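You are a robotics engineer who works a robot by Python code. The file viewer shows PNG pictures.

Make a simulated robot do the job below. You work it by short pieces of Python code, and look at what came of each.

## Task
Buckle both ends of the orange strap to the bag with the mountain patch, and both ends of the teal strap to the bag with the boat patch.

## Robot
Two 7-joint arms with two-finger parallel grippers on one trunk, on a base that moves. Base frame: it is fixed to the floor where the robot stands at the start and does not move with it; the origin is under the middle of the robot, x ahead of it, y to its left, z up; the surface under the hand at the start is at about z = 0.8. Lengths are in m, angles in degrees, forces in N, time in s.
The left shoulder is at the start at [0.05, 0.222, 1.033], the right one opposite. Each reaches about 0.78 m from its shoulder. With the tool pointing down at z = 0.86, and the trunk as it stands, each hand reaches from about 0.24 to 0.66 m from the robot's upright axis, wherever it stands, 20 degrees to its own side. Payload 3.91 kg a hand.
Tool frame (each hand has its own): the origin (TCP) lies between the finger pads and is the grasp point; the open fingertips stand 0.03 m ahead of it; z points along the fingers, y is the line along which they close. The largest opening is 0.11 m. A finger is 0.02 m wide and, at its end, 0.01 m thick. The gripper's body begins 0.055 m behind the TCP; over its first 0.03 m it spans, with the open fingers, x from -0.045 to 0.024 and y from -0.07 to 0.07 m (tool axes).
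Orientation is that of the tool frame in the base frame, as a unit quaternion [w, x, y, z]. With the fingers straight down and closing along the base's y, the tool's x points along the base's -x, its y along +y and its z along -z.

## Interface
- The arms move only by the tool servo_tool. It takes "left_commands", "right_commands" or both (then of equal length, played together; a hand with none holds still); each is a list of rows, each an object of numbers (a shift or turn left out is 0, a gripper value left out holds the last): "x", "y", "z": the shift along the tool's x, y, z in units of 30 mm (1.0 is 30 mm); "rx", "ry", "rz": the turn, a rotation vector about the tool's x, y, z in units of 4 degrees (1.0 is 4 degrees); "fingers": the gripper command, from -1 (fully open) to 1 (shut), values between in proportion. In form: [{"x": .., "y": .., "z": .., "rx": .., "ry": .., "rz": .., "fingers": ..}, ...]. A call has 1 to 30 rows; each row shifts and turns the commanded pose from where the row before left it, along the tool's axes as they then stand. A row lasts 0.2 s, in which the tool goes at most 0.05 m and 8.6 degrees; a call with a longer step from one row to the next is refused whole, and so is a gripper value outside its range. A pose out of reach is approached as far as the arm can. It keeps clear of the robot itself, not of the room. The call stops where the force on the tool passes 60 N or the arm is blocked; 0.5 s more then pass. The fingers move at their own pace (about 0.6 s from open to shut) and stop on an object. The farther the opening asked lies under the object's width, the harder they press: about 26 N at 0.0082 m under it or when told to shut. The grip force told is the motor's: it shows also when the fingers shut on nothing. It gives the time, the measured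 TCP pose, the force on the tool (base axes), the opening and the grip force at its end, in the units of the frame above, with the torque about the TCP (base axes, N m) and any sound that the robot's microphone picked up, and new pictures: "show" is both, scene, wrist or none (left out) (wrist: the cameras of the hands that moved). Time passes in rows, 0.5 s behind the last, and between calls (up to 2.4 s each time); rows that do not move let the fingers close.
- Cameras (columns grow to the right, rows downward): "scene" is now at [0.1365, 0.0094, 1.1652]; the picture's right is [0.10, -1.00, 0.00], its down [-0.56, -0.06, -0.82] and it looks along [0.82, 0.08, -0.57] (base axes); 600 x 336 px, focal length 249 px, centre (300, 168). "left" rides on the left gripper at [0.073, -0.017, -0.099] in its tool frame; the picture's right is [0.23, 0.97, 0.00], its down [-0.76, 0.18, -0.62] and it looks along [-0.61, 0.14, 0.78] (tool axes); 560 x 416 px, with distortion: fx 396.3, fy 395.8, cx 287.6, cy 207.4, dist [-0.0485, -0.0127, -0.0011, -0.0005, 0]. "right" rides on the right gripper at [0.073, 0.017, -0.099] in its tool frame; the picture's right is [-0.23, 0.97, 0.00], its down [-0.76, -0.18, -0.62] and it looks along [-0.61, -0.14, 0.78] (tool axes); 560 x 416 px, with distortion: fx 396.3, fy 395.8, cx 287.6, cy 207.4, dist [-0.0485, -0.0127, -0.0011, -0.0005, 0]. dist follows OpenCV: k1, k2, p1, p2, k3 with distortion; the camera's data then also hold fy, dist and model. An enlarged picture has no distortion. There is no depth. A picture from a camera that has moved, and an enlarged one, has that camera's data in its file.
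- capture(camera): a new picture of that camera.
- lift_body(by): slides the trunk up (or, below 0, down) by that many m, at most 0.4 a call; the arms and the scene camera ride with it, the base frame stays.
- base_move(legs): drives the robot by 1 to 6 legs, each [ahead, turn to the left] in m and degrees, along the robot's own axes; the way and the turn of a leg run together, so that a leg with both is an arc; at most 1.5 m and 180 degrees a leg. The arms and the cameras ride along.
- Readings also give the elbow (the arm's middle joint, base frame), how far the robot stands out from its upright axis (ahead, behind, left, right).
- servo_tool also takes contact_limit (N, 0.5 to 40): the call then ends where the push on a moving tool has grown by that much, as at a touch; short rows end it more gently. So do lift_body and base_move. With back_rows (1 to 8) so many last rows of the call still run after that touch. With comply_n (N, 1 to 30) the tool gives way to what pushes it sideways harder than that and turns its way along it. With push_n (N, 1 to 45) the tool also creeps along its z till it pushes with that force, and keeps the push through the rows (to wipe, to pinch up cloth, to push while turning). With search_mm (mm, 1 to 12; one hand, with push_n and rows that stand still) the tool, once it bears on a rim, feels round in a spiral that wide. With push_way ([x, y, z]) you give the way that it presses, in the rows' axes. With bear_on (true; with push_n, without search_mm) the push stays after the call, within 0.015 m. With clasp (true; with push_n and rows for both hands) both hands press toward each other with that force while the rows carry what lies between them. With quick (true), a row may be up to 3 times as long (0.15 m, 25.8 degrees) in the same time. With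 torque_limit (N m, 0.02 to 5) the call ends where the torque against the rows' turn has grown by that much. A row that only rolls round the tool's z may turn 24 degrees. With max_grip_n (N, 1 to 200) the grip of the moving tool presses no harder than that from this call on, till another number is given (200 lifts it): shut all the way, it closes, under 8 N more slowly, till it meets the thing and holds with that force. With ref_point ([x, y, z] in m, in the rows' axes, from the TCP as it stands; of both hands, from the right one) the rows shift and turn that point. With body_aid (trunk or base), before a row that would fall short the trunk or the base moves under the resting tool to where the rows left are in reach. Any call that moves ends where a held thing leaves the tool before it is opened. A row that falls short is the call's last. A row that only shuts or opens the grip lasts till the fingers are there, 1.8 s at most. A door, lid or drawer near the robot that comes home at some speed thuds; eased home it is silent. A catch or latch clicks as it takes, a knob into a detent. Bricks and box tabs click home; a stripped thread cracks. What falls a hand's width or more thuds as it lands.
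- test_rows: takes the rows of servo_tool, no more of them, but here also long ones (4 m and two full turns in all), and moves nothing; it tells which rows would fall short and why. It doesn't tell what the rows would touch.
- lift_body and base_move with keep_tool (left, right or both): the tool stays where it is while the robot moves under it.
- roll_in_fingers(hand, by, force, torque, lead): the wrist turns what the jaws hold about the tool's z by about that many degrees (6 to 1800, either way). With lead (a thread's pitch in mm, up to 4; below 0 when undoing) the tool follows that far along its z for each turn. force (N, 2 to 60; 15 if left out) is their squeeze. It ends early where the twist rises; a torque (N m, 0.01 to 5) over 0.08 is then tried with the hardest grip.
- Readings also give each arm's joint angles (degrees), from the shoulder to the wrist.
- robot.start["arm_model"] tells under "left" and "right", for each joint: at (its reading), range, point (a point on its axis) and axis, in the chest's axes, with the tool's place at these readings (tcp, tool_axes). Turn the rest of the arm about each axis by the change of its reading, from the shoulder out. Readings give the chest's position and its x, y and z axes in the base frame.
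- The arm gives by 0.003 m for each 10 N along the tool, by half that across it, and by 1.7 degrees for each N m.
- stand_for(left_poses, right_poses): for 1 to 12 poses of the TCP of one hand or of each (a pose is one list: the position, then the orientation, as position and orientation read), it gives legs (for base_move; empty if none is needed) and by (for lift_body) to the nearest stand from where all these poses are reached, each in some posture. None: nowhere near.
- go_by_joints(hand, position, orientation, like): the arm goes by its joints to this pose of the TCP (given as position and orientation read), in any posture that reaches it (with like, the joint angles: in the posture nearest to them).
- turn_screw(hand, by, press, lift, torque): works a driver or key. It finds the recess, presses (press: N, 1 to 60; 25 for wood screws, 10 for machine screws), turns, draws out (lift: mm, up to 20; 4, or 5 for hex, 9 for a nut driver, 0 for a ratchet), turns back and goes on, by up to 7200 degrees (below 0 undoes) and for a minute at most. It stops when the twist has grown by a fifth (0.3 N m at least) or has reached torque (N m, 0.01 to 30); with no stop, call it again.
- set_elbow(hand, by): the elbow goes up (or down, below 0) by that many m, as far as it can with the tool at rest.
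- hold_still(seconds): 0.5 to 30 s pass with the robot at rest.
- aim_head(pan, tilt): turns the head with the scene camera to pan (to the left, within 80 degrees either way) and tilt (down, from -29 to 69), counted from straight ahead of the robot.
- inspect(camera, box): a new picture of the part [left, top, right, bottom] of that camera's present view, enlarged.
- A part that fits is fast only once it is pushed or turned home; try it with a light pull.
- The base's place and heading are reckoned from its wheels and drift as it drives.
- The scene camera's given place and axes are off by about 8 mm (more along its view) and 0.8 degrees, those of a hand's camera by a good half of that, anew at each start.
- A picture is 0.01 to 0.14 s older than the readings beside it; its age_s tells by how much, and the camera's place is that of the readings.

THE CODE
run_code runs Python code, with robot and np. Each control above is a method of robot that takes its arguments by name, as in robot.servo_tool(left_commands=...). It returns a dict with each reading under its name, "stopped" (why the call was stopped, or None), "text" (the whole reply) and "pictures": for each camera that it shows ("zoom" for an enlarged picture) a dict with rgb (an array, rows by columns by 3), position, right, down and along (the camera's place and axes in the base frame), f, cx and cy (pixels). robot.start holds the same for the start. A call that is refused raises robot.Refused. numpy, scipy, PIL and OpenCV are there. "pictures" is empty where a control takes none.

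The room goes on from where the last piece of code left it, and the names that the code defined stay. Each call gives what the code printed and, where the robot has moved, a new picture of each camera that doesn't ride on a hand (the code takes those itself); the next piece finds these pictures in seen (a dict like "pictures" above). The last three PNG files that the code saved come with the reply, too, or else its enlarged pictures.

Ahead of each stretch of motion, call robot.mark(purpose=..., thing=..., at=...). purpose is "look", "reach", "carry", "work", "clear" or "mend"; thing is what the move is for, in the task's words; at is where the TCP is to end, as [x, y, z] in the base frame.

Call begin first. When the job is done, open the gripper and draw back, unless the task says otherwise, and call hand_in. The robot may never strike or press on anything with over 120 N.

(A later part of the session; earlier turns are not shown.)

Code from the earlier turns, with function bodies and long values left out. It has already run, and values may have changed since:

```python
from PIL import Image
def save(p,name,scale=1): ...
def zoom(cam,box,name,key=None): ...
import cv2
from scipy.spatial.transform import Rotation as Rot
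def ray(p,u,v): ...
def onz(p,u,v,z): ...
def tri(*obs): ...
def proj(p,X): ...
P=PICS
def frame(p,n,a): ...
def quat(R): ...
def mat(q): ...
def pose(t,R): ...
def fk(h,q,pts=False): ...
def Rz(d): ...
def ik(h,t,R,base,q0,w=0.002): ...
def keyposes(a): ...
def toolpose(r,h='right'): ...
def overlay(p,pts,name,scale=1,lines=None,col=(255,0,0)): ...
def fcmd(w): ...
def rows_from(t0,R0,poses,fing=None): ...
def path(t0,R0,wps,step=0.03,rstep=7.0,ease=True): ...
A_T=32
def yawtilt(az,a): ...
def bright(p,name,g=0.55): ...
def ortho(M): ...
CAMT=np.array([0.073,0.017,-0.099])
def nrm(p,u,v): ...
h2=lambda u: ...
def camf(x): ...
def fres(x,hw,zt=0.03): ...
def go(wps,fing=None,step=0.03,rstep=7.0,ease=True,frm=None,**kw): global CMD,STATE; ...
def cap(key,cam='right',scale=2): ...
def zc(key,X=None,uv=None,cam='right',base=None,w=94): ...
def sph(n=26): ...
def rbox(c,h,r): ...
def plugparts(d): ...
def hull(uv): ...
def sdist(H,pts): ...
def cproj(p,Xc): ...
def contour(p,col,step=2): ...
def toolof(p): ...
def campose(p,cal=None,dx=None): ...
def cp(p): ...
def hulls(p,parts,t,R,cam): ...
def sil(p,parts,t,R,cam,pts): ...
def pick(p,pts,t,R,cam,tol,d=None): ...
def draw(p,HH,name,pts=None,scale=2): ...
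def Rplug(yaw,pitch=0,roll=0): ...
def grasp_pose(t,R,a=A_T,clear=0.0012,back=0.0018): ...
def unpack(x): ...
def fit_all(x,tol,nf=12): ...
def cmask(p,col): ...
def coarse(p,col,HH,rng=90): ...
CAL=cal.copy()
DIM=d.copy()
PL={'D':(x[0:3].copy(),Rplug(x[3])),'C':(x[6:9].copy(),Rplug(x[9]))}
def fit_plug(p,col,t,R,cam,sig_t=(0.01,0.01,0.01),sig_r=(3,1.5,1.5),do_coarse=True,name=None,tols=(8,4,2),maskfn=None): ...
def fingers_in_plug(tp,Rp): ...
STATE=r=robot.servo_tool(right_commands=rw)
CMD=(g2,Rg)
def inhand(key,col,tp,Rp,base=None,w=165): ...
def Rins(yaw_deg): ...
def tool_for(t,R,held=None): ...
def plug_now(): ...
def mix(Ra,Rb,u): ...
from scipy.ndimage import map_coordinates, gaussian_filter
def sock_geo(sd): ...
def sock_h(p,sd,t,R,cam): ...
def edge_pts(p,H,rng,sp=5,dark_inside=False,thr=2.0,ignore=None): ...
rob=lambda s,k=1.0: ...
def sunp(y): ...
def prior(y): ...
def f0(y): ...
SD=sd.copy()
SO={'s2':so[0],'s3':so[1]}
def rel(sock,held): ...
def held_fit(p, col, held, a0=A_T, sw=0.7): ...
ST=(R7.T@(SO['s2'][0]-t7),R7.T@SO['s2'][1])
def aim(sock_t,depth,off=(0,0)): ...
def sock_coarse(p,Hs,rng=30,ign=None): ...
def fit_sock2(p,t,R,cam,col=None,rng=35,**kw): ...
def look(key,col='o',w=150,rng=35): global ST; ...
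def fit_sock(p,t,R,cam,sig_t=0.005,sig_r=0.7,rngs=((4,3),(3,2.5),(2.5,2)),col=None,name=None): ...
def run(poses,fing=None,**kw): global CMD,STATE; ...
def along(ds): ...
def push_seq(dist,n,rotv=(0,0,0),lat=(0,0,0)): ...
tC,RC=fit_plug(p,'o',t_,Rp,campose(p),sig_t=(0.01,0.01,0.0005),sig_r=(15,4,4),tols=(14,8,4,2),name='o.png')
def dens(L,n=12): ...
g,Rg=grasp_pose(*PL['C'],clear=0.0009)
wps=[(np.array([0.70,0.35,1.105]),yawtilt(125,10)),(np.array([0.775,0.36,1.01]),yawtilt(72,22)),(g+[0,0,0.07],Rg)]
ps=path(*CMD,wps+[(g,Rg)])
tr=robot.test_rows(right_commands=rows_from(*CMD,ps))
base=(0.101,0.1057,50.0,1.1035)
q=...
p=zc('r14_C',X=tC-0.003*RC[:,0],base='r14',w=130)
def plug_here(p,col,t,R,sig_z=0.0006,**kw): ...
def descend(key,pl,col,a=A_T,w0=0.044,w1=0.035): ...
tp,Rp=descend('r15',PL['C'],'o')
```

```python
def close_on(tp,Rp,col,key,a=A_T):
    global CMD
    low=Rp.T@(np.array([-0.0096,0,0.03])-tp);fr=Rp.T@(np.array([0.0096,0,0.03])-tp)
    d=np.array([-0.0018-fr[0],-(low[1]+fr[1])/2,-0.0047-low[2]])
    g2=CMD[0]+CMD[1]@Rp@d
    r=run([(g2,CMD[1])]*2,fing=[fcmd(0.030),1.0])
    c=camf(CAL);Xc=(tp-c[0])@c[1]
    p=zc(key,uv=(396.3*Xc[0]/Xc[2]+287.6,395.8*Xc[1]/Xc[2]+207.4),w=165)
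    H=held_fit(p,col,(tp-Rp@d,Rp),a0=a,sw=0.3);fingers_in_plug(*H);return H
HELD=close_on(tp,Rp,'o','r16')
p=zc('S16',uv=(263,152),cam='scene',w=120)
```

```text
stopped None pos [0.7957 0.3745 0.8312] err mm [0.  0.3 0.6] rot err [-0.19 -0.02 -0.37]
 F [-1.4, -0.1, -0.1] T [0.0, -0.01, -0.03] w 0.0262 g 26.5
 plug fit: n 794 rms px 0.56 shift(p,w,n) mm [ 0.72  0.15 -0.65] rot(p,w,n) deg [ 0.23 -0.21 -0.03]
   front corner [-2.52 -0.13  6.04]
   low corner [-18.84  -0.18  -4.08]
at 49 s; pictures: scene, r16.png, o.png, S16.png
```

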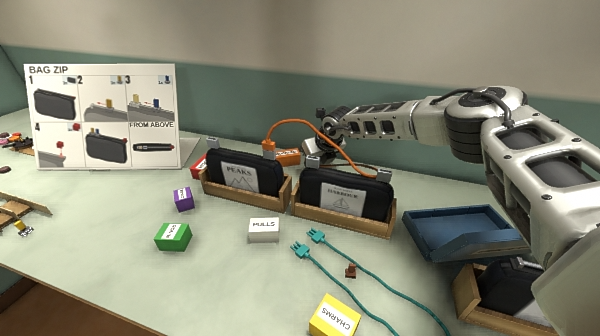

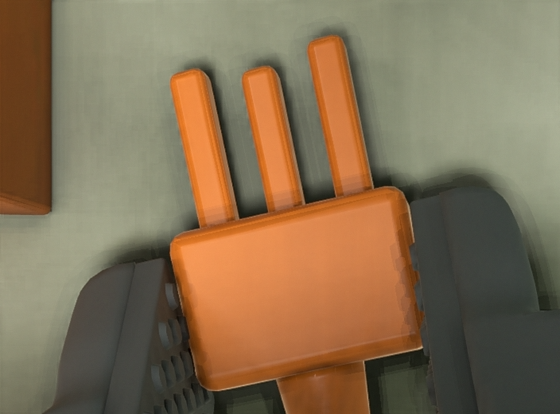

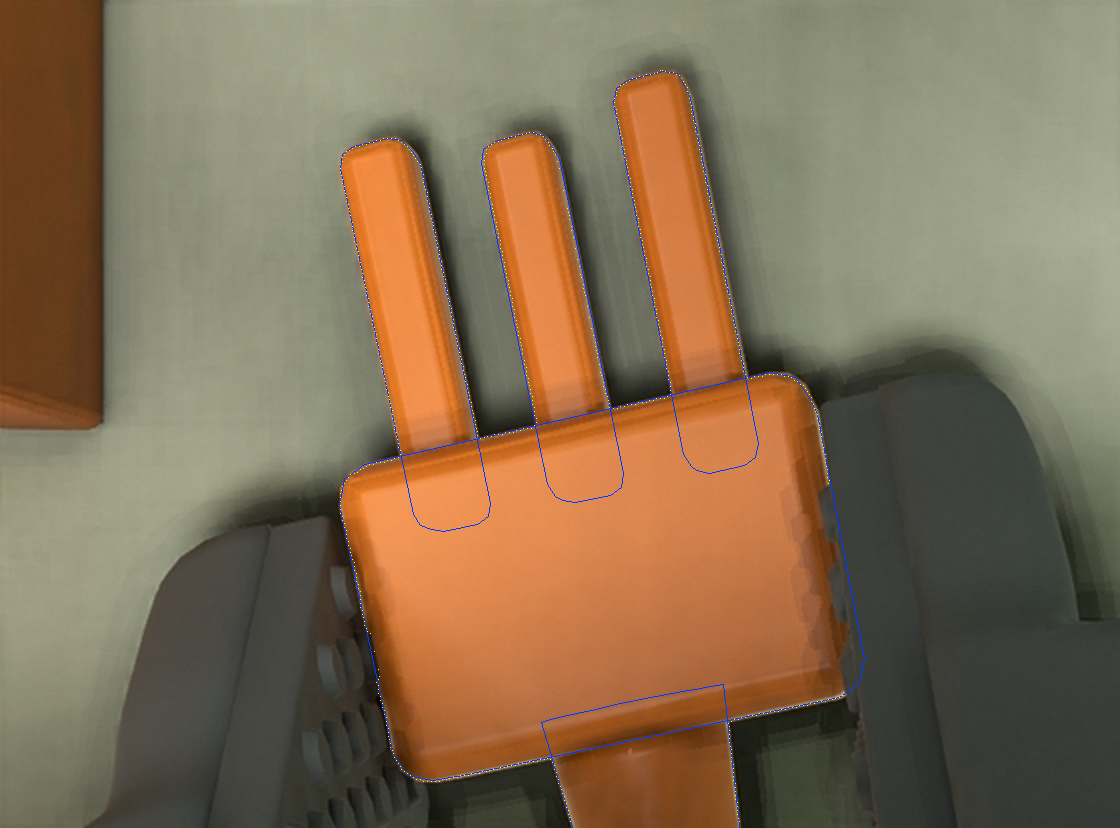

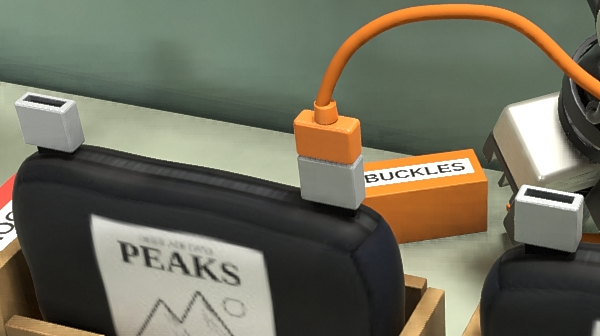

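```python
e1=onz(P['S16'],45,100.5,0.9584);e3=onz(P['S16'],549,197,0.9584);e2=onz(P['S7'],292,229,0.9584);print(e1,e2,e3,e2-SO['s2'][0],e3-SO['s3'][0])
e4=onz(P['S13'],494,188,0.9584);e3b=onz(P['S13'],278,148.5,0.9584);print(e4,e3b,np.linalg.norm(e4-e3b),np.linalg.norm(e1-e2))
s1=e1-(e2-SO['s2'][0]);print(s1)
Rs=SO['s2'][1]
def swtw(Ra,Rb,u):
    za,zb=Ra[:,2],Rb[:,2];ax=np.cross(za,zb);an=np.arctan2(np.linalg.norm(ax),za@zb);ax=ax/np.linalg.norm(ax)
    tw=Rot.from_matrix((Rot.from_rotvec(ax*an).as_matrix()@Ra).T@Rb).as_rotvec()
    return Rot.from_rotvec(ax*an*u).as_matrix()@Ra@Rot.from_rotvec(tw*u).as_matrix()
def at(pt,Rt): return np.array(pt)-Rt@HELD[0],Rt
Ra=CMD[1];fin=tool_for(s1+[0,0,0.028],Rs);Rb=fin[1];p0=plug_now()[0]
wps=[at(p0+[-0.002,0,0.075],swtw(Ra,Rb,0.02)),at([0.785,0.43,1.0],swtw(Ra,Rb,0.22)),at([0.72,0.52,1.045],swtw(Ra,Rb,0.6)),at([0.635,0.565,1.03],swtw(Ra,Rb,0.92)),fin]
ps=path(*CMD,wps,step=0.028,rstep=7);print(len(ps))
arch=np.array([[0.6133,0.4146,0.975],[0.6193,0.4087,0.9943],[0.63,0.397,1.005],[0.642,0.38,1.008],[0.65,0.363,1.009],[0.661,0.344,1.0],[0.664,0.325,0.986]])
q=np.array(STATE['right_joint angles'])
for t,R in ps[1::2]:
    q,e,J=ik('right',t,R,base,q)
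    body=np.array([t+R@[x_,y_,z_] for x_ in(-.045,.024) for y_ in(-.06,0,.06) for z_ in(-.055,-.1)]+[t+R@CAMT])
    print(t+R@HELD[0],np.round(q),round(e,3),'cam',t+R@CAMT,'d arch',np.round(np.linalg.norm(body[:,None]-arch,axis=2).min(),3))
print(robot.test_rows(right_commands=rows_from(*CMD,ps))['text'] if len(ps)<=30 else 'long')
```

```text
[0.5879 0.5444 0.9584] [0.5964 0.4057 0.9584] [0.6027 0.3099 0.9584] [-0.0169 -0.0089  0.0002] [-0.0195 -0.0054 -0.0002]
[0.6139 0.1726 0.9584] [0.6031 0.3101 0.9584] 0.13798281717754718 0.13890847487407712
[0.6048 0.5533 0.9582]
26
[0.8118 0.3937 0.8447] [  96.   43. -117.   61.  -85.   41.   18.] 0.0 cam [0.8133 0.3706 0.9939] d arch 0.063
[0.8077 0.398  0.9008] [ 103.   44. -117.   65.  -87.   47.   16.] 0.0 cam [0.8025 0.3799 1.0507] d arch 0.026
[0.7976 0.4116 0.9565] [ 109.   41. -118.   66.  -89.   53.    9.] 0.0 cam [0.7745 0.4057 1.1056] d arch 0.032
[0.7845 0.4307 1.0013] [ 114.   37. -119.   66.  -92.   58.   -0.] 0.0 cam [0.7378 0.4371 1.1447] d arch 0.041
[0.7708 0.4513 1.0274] [ 116.   32. -120.   65.  -94.   60.  -10.] 0.0 cam [0.702  0.4668 1.1609] d arch 0.053
[0.7565 0.4725 1.0389] [ 117.   27. -121.   63.  -96.   62.  -19.] 0.0 cam [0.6687 0.4944 1.1597] d arch 0.063
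[0.7409 0.4942 1.0423] [ 117.   21. -122.   60.  -97.   64.  -27.] 0.0 cam [0.6367 0.5203 1.1484] d arch 0.072
[0.7234 0.5161 1.0443] [ 116.   14. -123.   55.  -98.   66.  -37.] 0.0 cam [0.6051 0.5442 1.1338] d arch 0.085
[0.7034 0.5376 1.05  ] [ 114.    6. -125.   48.  -98.   69.  -49.] 0.0 cam [0.5731 0.5648 1.1213] d arch 0.105
[0.6807 0.5556 1.0544] [ 113.   -1. -126.   42.  -99.   73.  -61.] 0.0 cam [0.541  0.5784 1.1072] d arch 0.121
[0.6553 0.5655 1.0476] [ 112.   -6. -128.   40. -100.   75.  -71.] 0.0 cam [0.5095 0.5813 1.0836] d arch 0.129
[0.6272 0.5628 1.0201] [ 111.   -9. -130.   45. -102.   78.  -74.] 0.0 cam [0.4781 0.5707 1.0425] d arch 0.126
[0.6048 0.5533 0.9862] [ 110.  -10. -133.   52. -104.   80.  -74.] 0.0 cam [0.4544 0.5549 1.0005] d arch 0.121
every row is in reach
at 49 s; pictures: scene
```

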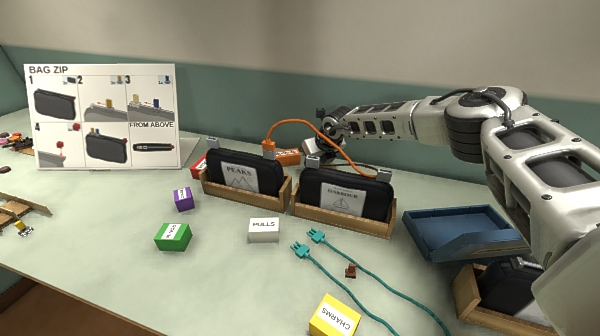

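```python
s1=SO['s2'][0]+0.144*np.array([-0.099,0.995,0]);fin=tool_for(s1+[0,0,0.027],Rs)
wps=[at(p0+[0.003,0,0.075],swtw(Ra,Rb,0.02)),at([0.793,0.425,1.0],swtw(Ra,Rb,0.22)),at([0.72,0.52,1.045],swtw(Ra,Rb,0.6)),at([0.632,0.565,1.03],swtw(Ra,Rb,0.92)),fin]
robot.mark(purpose='carry',thing='orange strap, second end',at=[float(v) for v in fin[0]])
r=go(wps,step=0.028,rstep=7)
cap('r17')
SW=(s1,Rs)
p=zc('r17_p',uv=(278,122),w=165);HELD=held_fit(p,'o',HELD,sw=0.3)
p=look('r17_s',w=130,rng=60);rel(ST,HELD)
```

```text
rows 26 stopped None pos [0.5717 0.5538 1.0105] err mm [-0.6 -1.5 -0.8] rot err [-0.13 -0.08 -0.27]
 F [0.5, 0.3, 0.1] T [0.01, 0.05, -0.02] w 0.0259 g 25.9 q [105.4, -8.8, -122.6, 49.6, -114.0, 85.7, -75.9] elbow [0.439, 0.2568, 1.1708] chest [0.1005, 0.1053, 1.1018]
 plug fit: n 781 rms px 0.56 shift(p,w,n) mm [ 1.46 -0.2  -3.76] rot(p,w,n) deg [ 0.26  0.34 -0.77]
 coarse [13. 34.]
 sock fit n 107 122 median px 0.08 shift mm [ 2.28  1.41 -7.5 ] rot [-0.01 -0.37  0.05]
 tip in socket axes (depth in, w, n) mm [-7.34 -1.27  2.93] rot (p,w,n) [ 0.04  0.92 -0.8 ]
at 55 s; pictures: scene, o.png, r17_s.png, os.png
```

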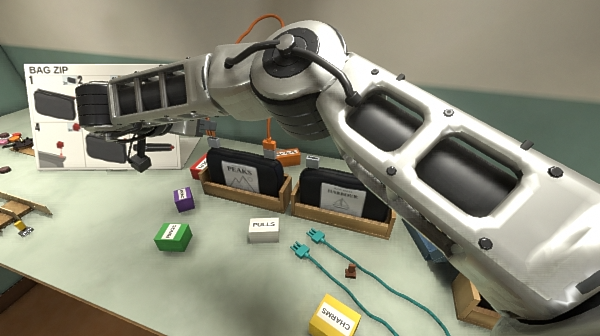

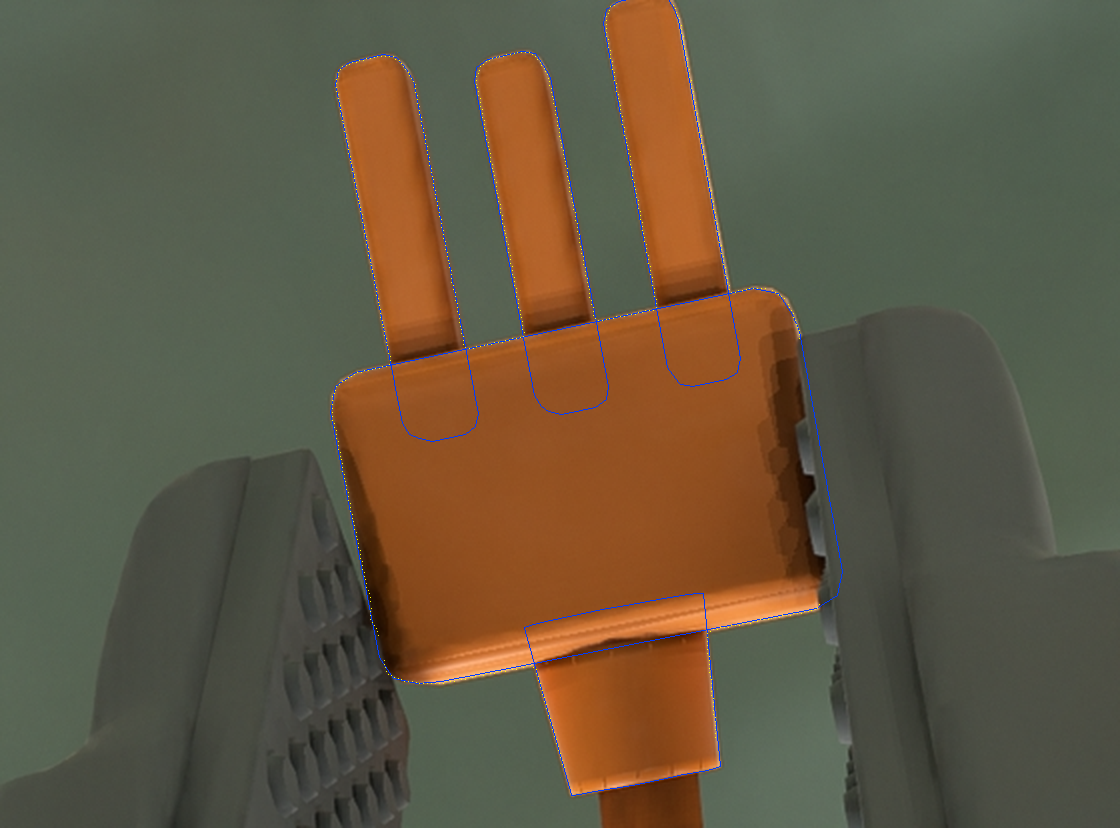

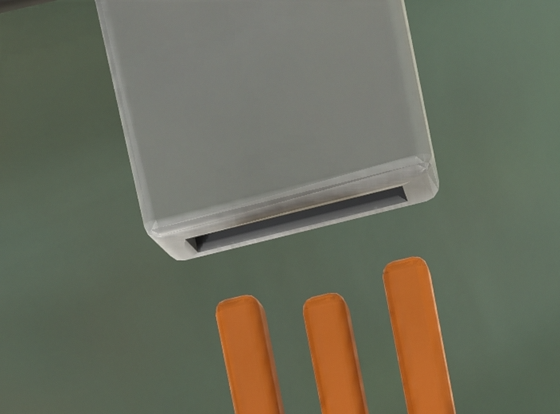

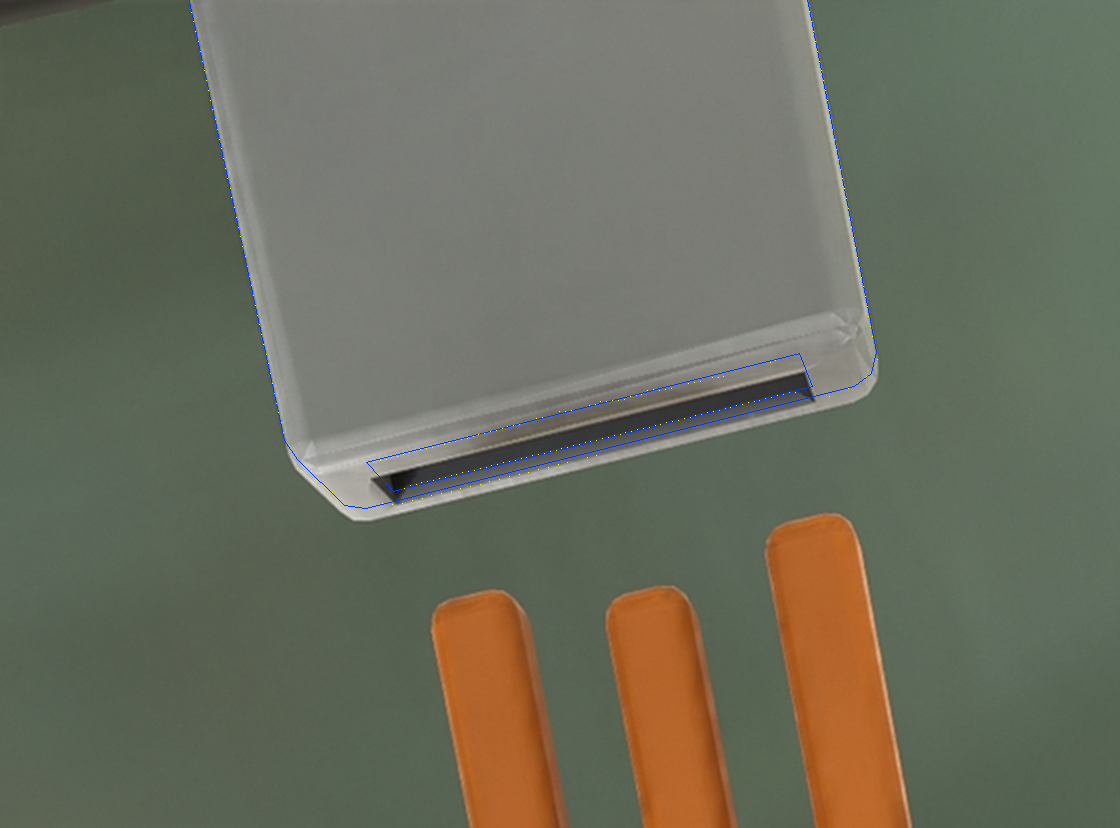

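```python
p=zc('r17_p',uv=(278,118),w=165)
for a0 in (32,24,40):
    H=held_fit(p,'o',HELD,a0=a0,sw=15);fingers_in_plug(*H);print('   a',np.degrees(np.arcsin(H[1][2,0])),H[0])
ST=fit_sock2(P['r17_s'],*ST,camf(CAL),col='o',rng=20,name='os.png',sig_r=0.3);rel(ST,H)
save(P['r17'],'r17.png',2)
```

```text
plug fit: n 799 rms px 0.54 shift(p,w,n) mm [-0.   -0.01  0.03] rot(p,w,n) deg [ 0.28  0.63 -0.74]
   front corner [-4.11  0.05  9.71]
   low corner [-20.28  -0.21  -0.65]
   a 32.631637398690735 [0.0078 0.0001 0.0404]
 plug fit: n 755 rms px 0.6 shift(p,w,n) mm [-0.06  0.01 -0.04] rot(p,w,n) deg [ 0.24  6.77 -0.99]
   front corner [-3.74  0.03  9.92]
   low corner [-20.23  -0.3    0.1 ]
   a 30.76287420954192 [0.0077 0.     0.0404]
 plug fit: n 799 rms px 0.55 shift(p,w,n) mm [-0.   -0.01  0.03] rot(p,w,n) deg [ 0.29 -7.36 -0.72]
   front corner [-4.11  0.05  9.71]
   low corner [-20.28  -0.21  -0.65]
   a 32.639884752468674 [0.0078 0.0001 0.0404]
 coarse [1. 8.]
 sock fit n 140 149 median px 0.12 shift mm [ 0.07 -0.03 -0.2 ] rot [ 0.06 -0.68 -0.15]
 tip in socket axes (depth in, w, n) mm [-6.63 -1.3   3.06] rot (p,w,n) [-0.05  1.9  -0.62]
at 55 s; pictures: o.png, os.png, r17.png
```

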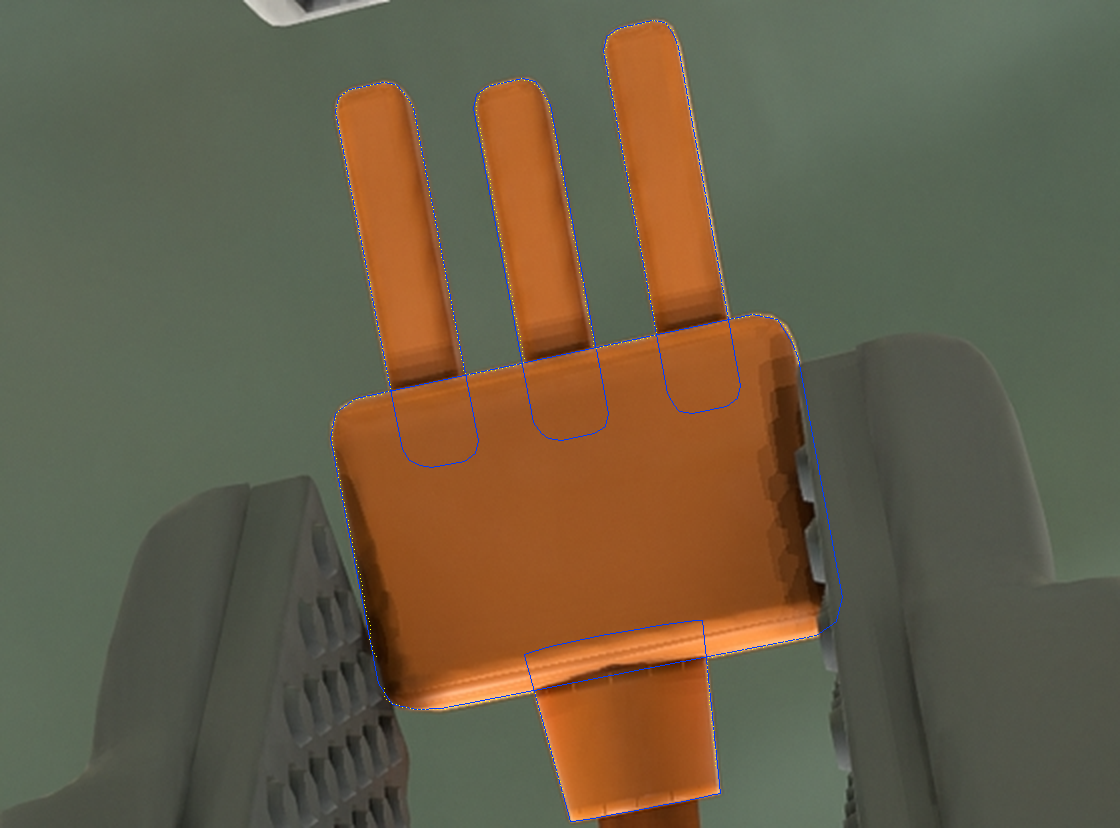

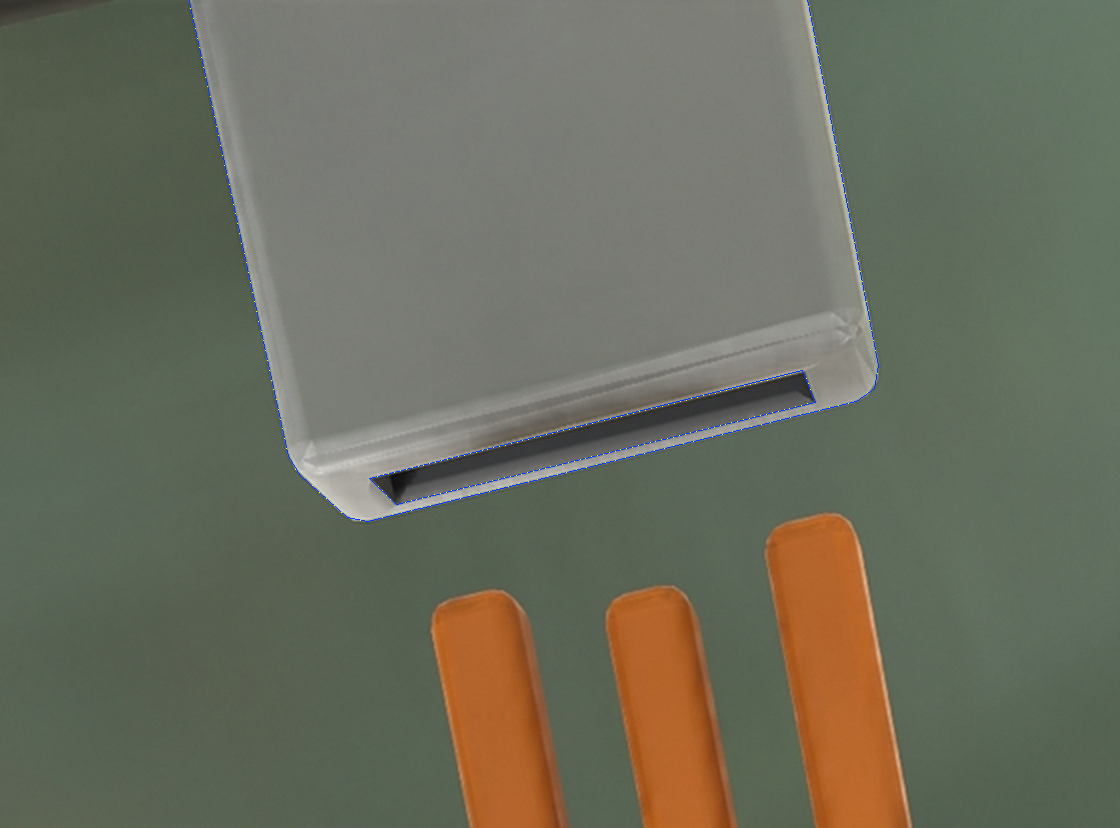

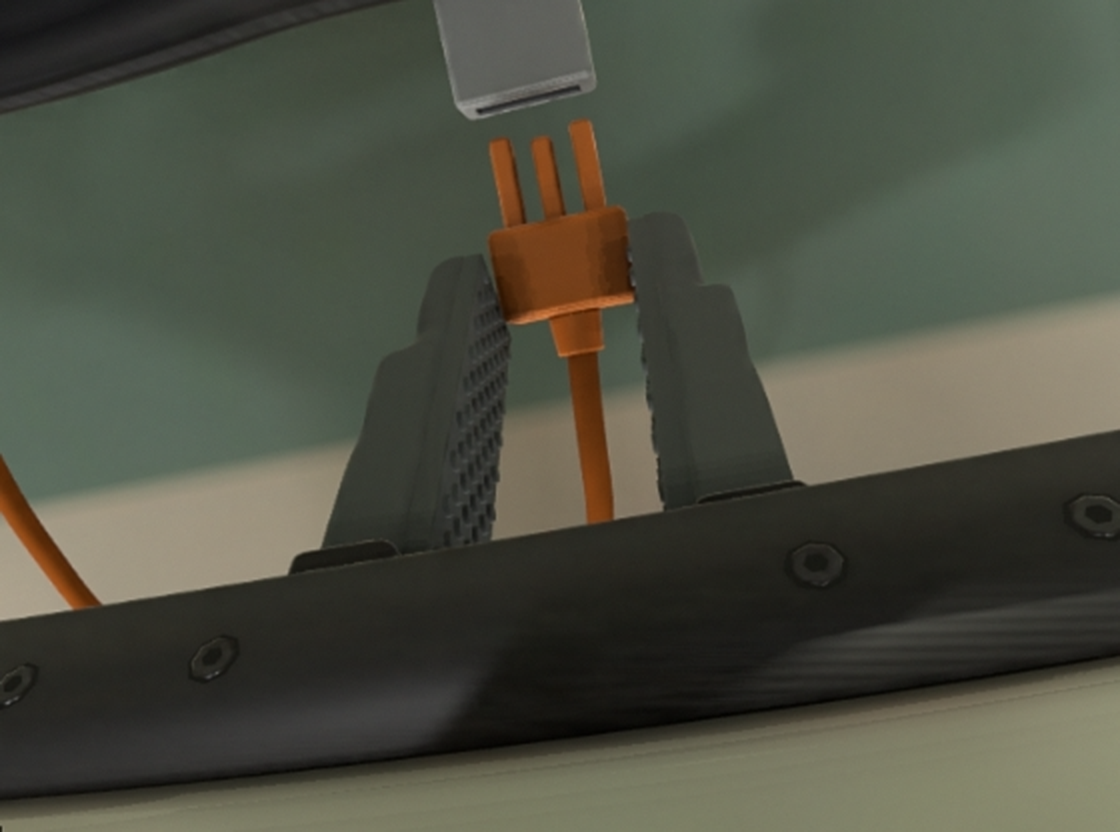

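```python
HELD=H
print('s1 base',CMD[0]+CMD[1]@ST[0],np.degrees(Rot.from_matrix(Rins(5.5).T@CMD[1]@ST[1]).as_rotvec()))
p=zc('S17',uv=(263,152),cam='scene',w=120)
a=np.asarray(P['S16']['rgb']).astype(float);b=np.asarray(p['rgb']).astype(float)
Image.fromarray(np.dstack([a.mean(2),b.mean(2),b.mean(2)]).astype('uint8')).resize((1200,672)).save('diff.png')
p=zc('S17b',uv=(300,100),cam='scene',w=300)
```

```text
s1 base [0.6064 0.5578 0.9599] [-0.1761 -0.151  -0.0689]
at 55 s; pictures: S17.png, diff.png, S17b.png
```

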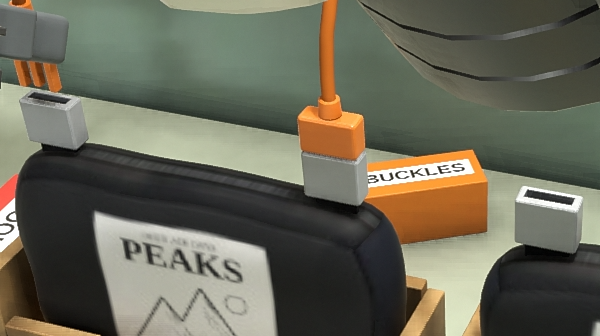

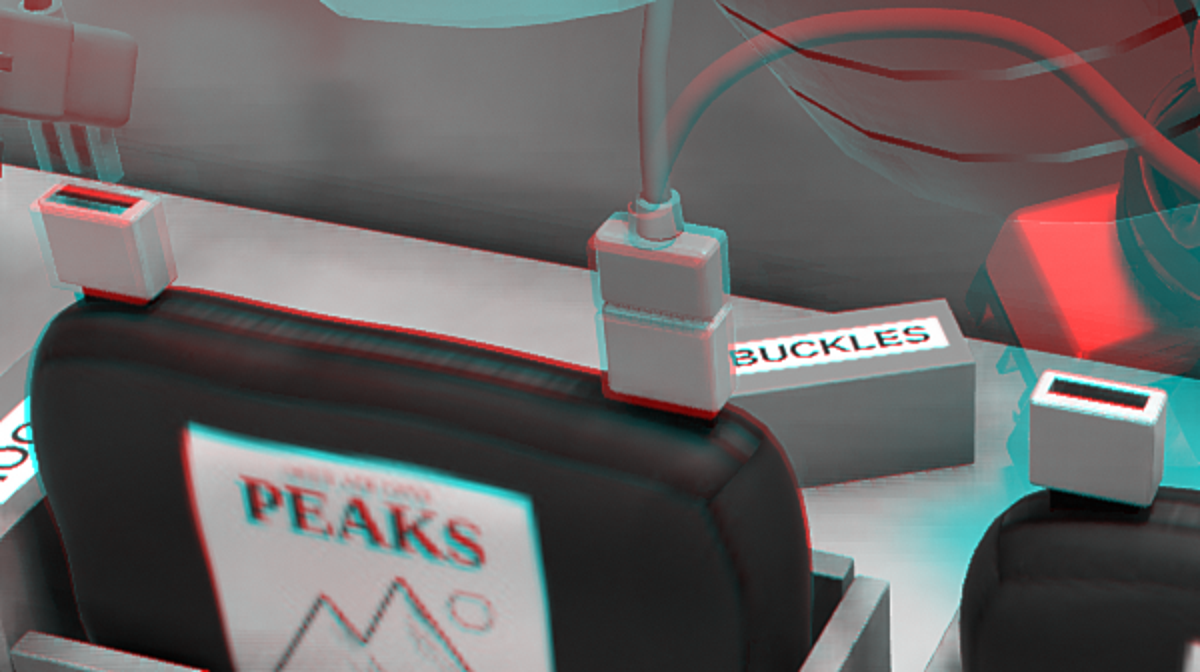

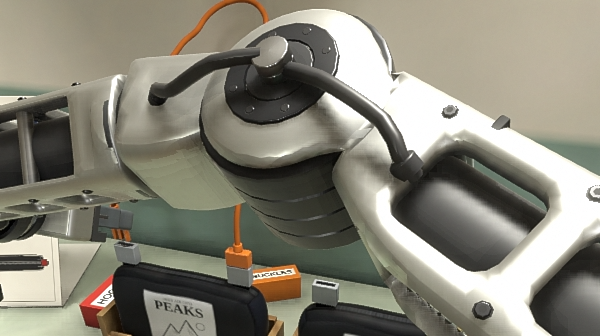

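```python
tg,SW=aim(ST,-0.002)
r=go([tg],step=0.004)
p=zc('r18_p',uv=(278,118),w=165);HELD=held_fit(p,'o',HELD,sw=1.0);fingers_in_plug(*HELD)
p=look('r18_s',w=150,rng=30);rel(ST,HELD)
```

```text
rows 2 stopped None pos [0.5767 0.5549 1.0075] err mm [-0.2 -0.1 -0.2] rot err [ 0.05 -0.1   0.01]
 F [0.1, -0.3, -0.2] T [0.03, -0.03, -0.01] w 0.0259 g 26.0 q [104.9, -8.4, -122.0, 48.1, -113.0, 84.9, -77.9] elbow [0.4398, 0.2598, 1.1649] chest [0.1005, 0.1053, 1.1019]
 plug fit: n 799 rms px 0.55 shift(p,w,n) mm [ 0.    0.01 -0.09] rot(p,w,n) deg [ 0.28  0.58 -0.74]
   front corner [-4.11  0.04  9.8 ]
   low corner [-20.28  -0.22  -0.54]
 coarse [-7. -8.]
 sock fit n 108 85 median px 0.2 shift mm [-0.25 -0.04  0.69] rot [0.03 0.24 0.05]
 tip in socket axes (depth in, w, n) mm [-2.71 -0.52 -0.75] rot (p,w,n) [ 0.02 -0.3  -0.05]
at 57 s; pictures: scene, o.png, r18_s.png, os.png
```

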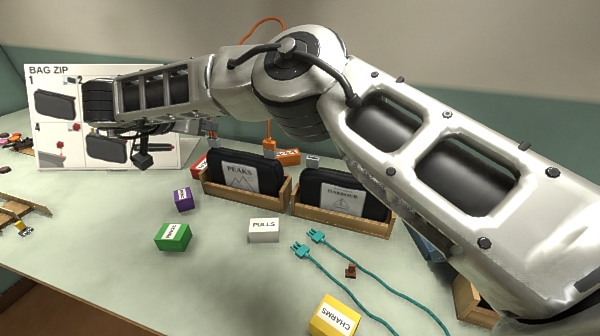

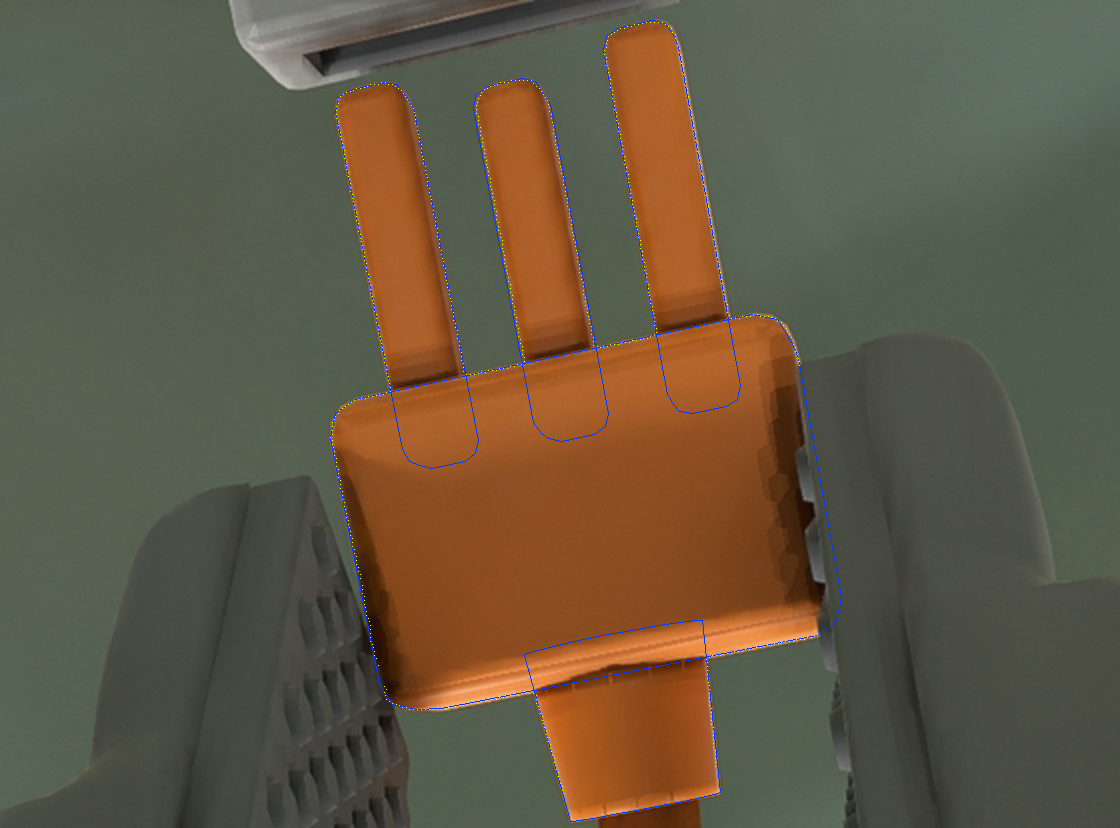

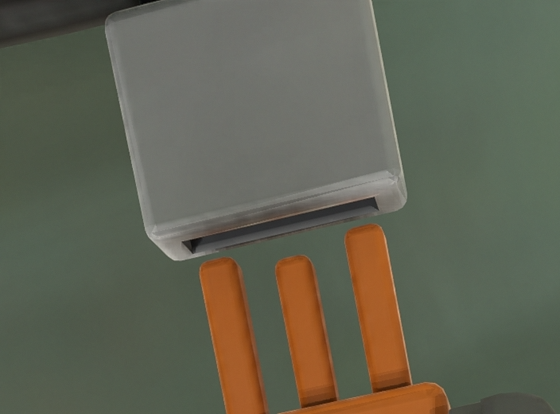

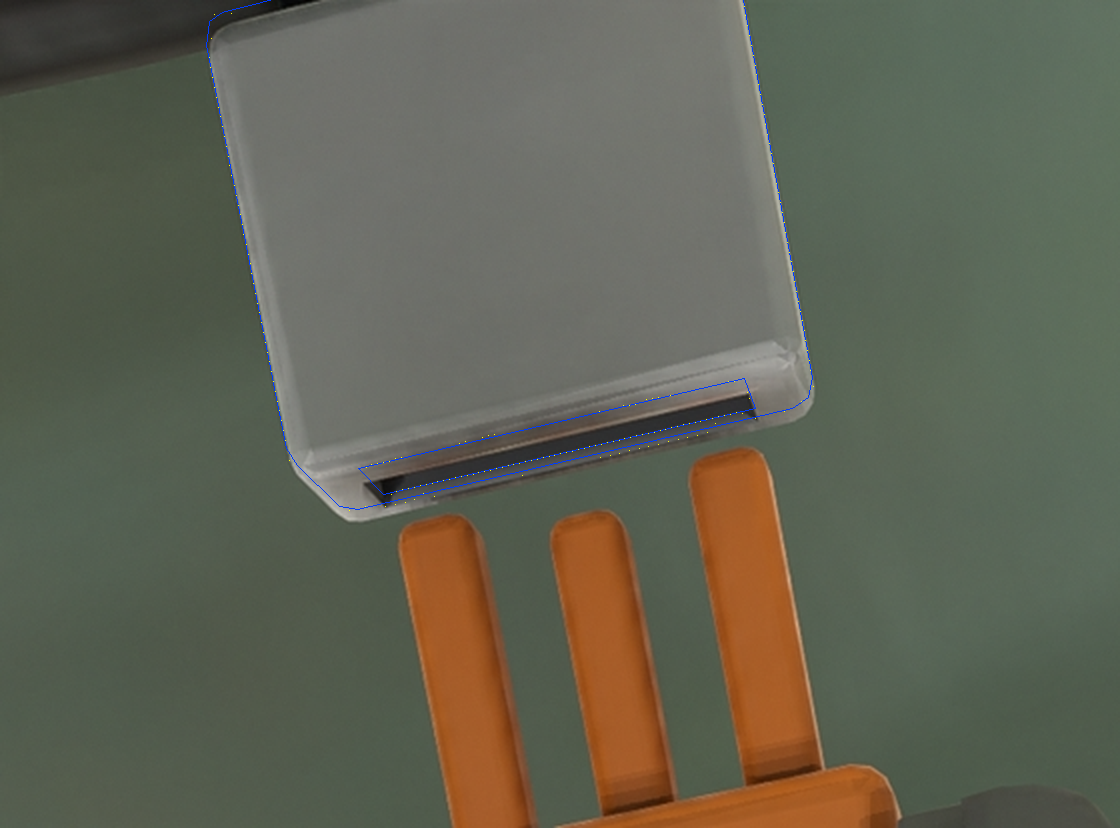

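```python
def sock_coarse(p,Hs,rng=30,ign=None):
    a=np.asarray(p['rgb']).astype(float);a=np.stack([gaussian_filter(a[...,c],1.2) for c in range(3)],-1)
    gy,gx=np.gradient(a,axis=(0,1));Hh,Ww=a.shape[:2]
    if ign is not None: gx[ign]=0;gy[ign]=0
    sc=np.zeros((2*rng+1,2*rng+1));gxp=np.pad(gx,((rng,rng),(rng,rng),(0,0)));gyp=np.pad(gy,((rng,rng),(rng,rng),(0,0)))
    for j,H in enumerate(Hs):
        cen=H.mean(0)
        for A,B in zip(H,np.roll(H,-1,0)):
            L=np.linalg.norm(B-A)
            if L<2: continue
            e=(B-A)/L;nv=np.array([e[1],-e[0]]);nv*=np.sign(nv@((A+B)/2-cen))
            for s_ in np.arange(1,L,3):
                u,v=np.round(A+e*s_).astype(int)
                if not(0<=u<Ww and 0<=v<Hh): continue
                g=gxp[v:v+2*rng+1,u:u+2*rng+1]*nv[0]+gyp[v:v+2*rng+1,u:u+2*rng+1]*nv[1]
                sc+=np.clip(np.linalg.norm(g,axis=2)/1.7,0,4) if j==0 else np.clip(g.mean(2),-15,15)
    v,u=np.unravel_index(sc.argmax(),sc.shape);return np.array([u-rng,v-rng],float)
ST=fit_sock2(P['r18_s'],*ST,camf(CAL),col='o',rng=20,name='os.png',sig_r=0.3);rel(ST,HELD)
```

```text
coarse [ 1. -1.]
 sock fit n 122 86 median px 0.23 shift mm [-0.1   0.11  0.09] rot [0.03 0.24 0.03]
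 tip in socket axes (depth in, w, n) mm [-2.69 -0.51 -0.83] rot (p,w,n) [-0.01 -0.54 -0.08]
at 57 s; pictures: os.png
```

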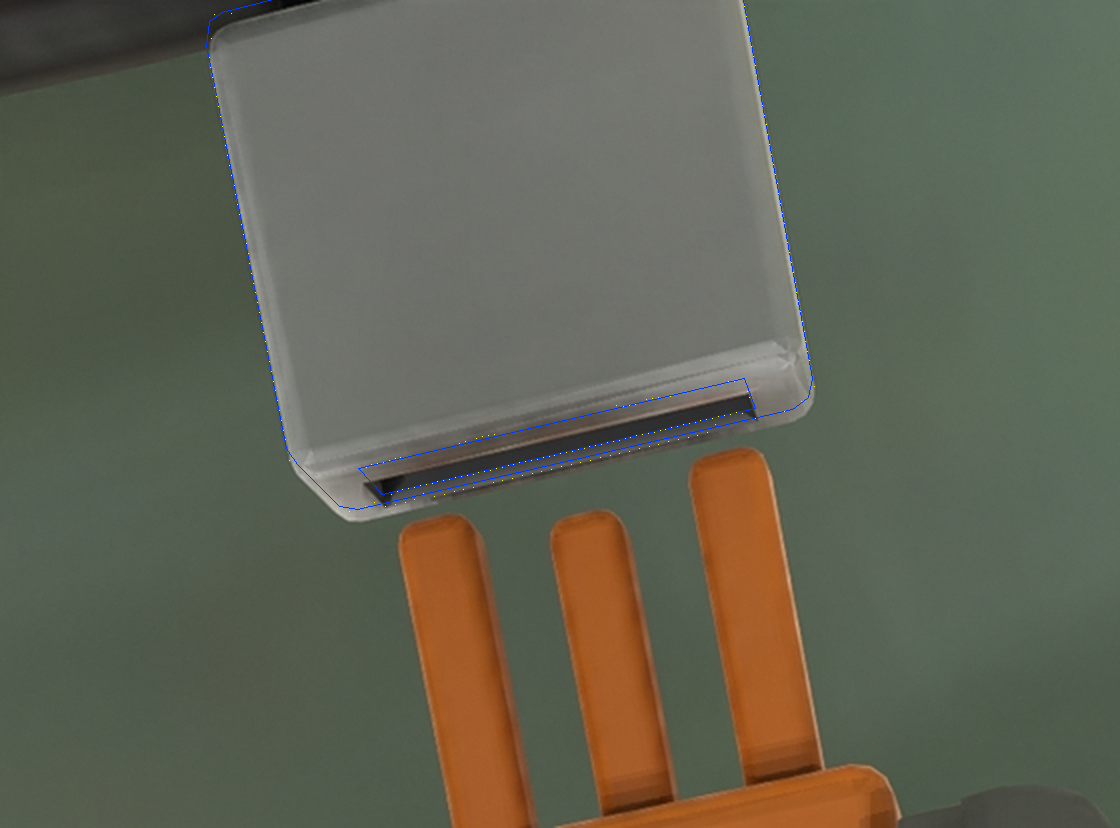

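```python
def fit_sock2(p,t,R,cam,col=None,rng=35,**kw):
    M=np.zeros(p['rgb'].shape[:2],np.uint8)
    if col is not None:
        for H_ in hulls(p,plugparts(DIM),*HELD,cam): cv2.fillConvexPoly(M,np.round(H_).astype(np.int32),1)
    ign=cv2.dilate(M,np.ones((7,7))).astype(bool)
    sh=sock_coarse(p,sock_h(p,SD,t,R,cam),rng,ign);z=((t-cam[0])@cam[1])[2];print(' coarse',sh)
    return fit_sock(p,t+cam[1][:,:2]@sh*z/p['f'],R,cam,rngs=((4,3),(3,2.5),(2.5,2)),col=ign,**kw)
ST=(CMD[1].T@(SW[0]-CMD[0]),CMD[1].T@SW[1])
ST=fit_sock2(P['r18_s'],*ST,camf(CAL),col='o',rng=20,name='os.png',sig_r=0.3);rel(ST,HELD)
```

```text
coarse [-6.  0.]
 sock fit n 120 79 median px 0.12 shift mm [-0.1  -0.11  0.59] rot [ 0.1  -0.37  0.08]
 tip in socket axes (depth in, w, n) mm [-2.02 -0.5  -0.71] rot (p,w,n) [-0.06  0.31 -0.07]
at 57 s; pictures: os.png
```

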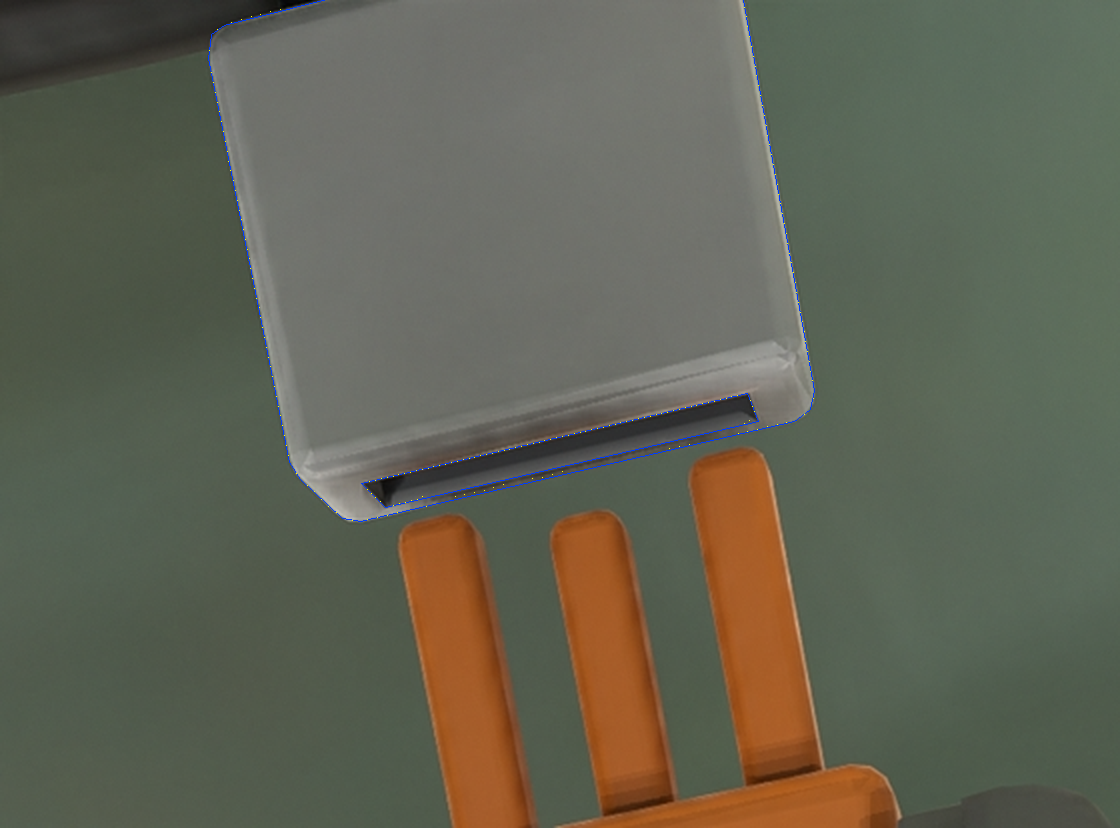

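```python
seq=[aim(ST,d_,(0,-0.0001))[0] for d_ in (-0.0016,-0.0008,0.0005,0.002,0.004,0.006,0.008)];SW=aim(ST,0)[1]
robot.mark(purpose='work',thing='orange strap, second end into the mountain bag socket',at=[float(v) for v in aim(ST,DIM[7])[0][0]])
r=run(seq,contact_limit=6)
p=zc('r19',uv=(275,110),w=170);H=held_fit(p,'o',HELD,sw=3.0);fingers_in_plug(*H)
```

```text
stopped None pos [0.5761 0.5536 1.0002] err mm [-0.4 -0.9  2.4] rot err [ 0.1  -0.25 -0.09]
 F [-0.7, -0.1, 3.8] T [0.04, -0.08, -0.04] w 0.0259 g 26.4
 plug fit: n 605 rms px 0.56 shift(p,w,n) mm [ 0.02  0.02 -0.06] rot(p,w,n) deg [ 0.2   0.63 -0.7 ]
   front corner [-4.14  0.01  9.86]
   low corner [-20.31  -0.22  -0.49]
at 58 s; pictures: scene, r19.png, o.png
```

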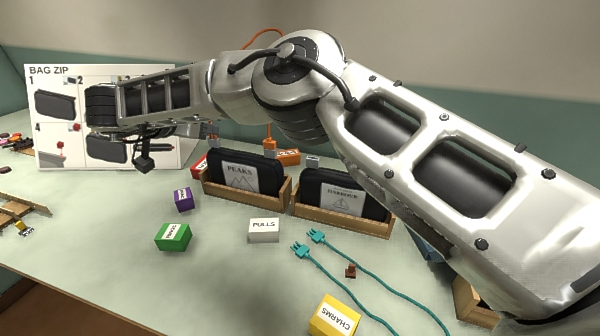

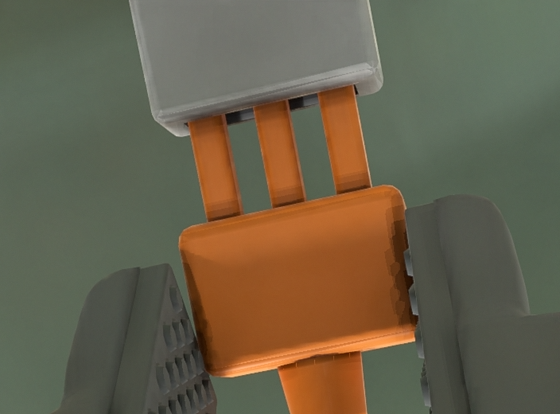

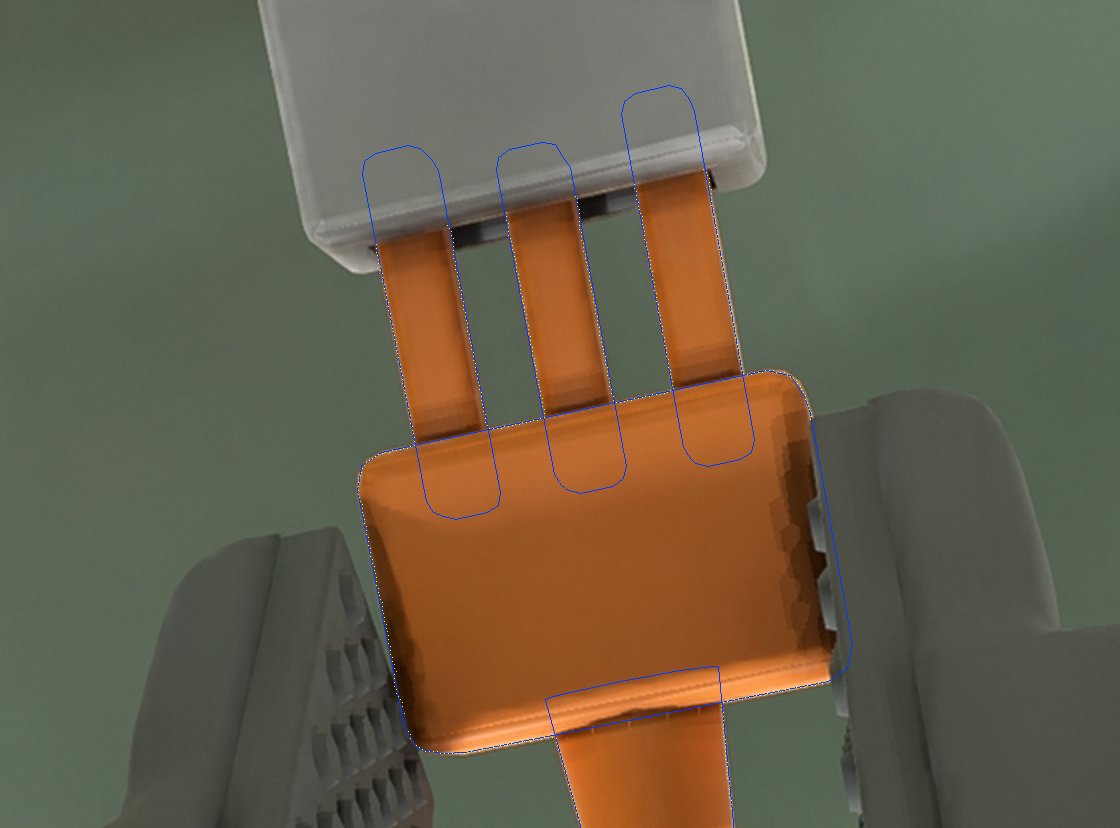

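```python
r=run(push_seq(0.012,6,(-0.3,0.9,0.15)),contact_limit=14)
p=zc('r20',uv=(275,110),w=170);H=held_fit(p,'o',HELD,sw=3.0);fingers_in_plug(*H)
```

```text
stopped None pos [0.5782 0.5543 0.9929] err mm [ 1.4 -0.3  6.6] rot err [ 0.51 -1.14 -0.44]
 F [-0.7, -0.5, 10.9] T [0.02, -0.27, -0.02] w 0.0259 g 25.8
 plug fit: n 409 rms px 0.54 shift(p,w,n) mm [ 0.03  0.04 -0.24] rot(p,w,n) deg [ 0.09  0.83 -0.72]
   front corner [-4.18 -0.03 10.02]
   low corner [-20.31  -0.25  -0.39]
at 60 s; pictures: scene, r20.png, o.png
```

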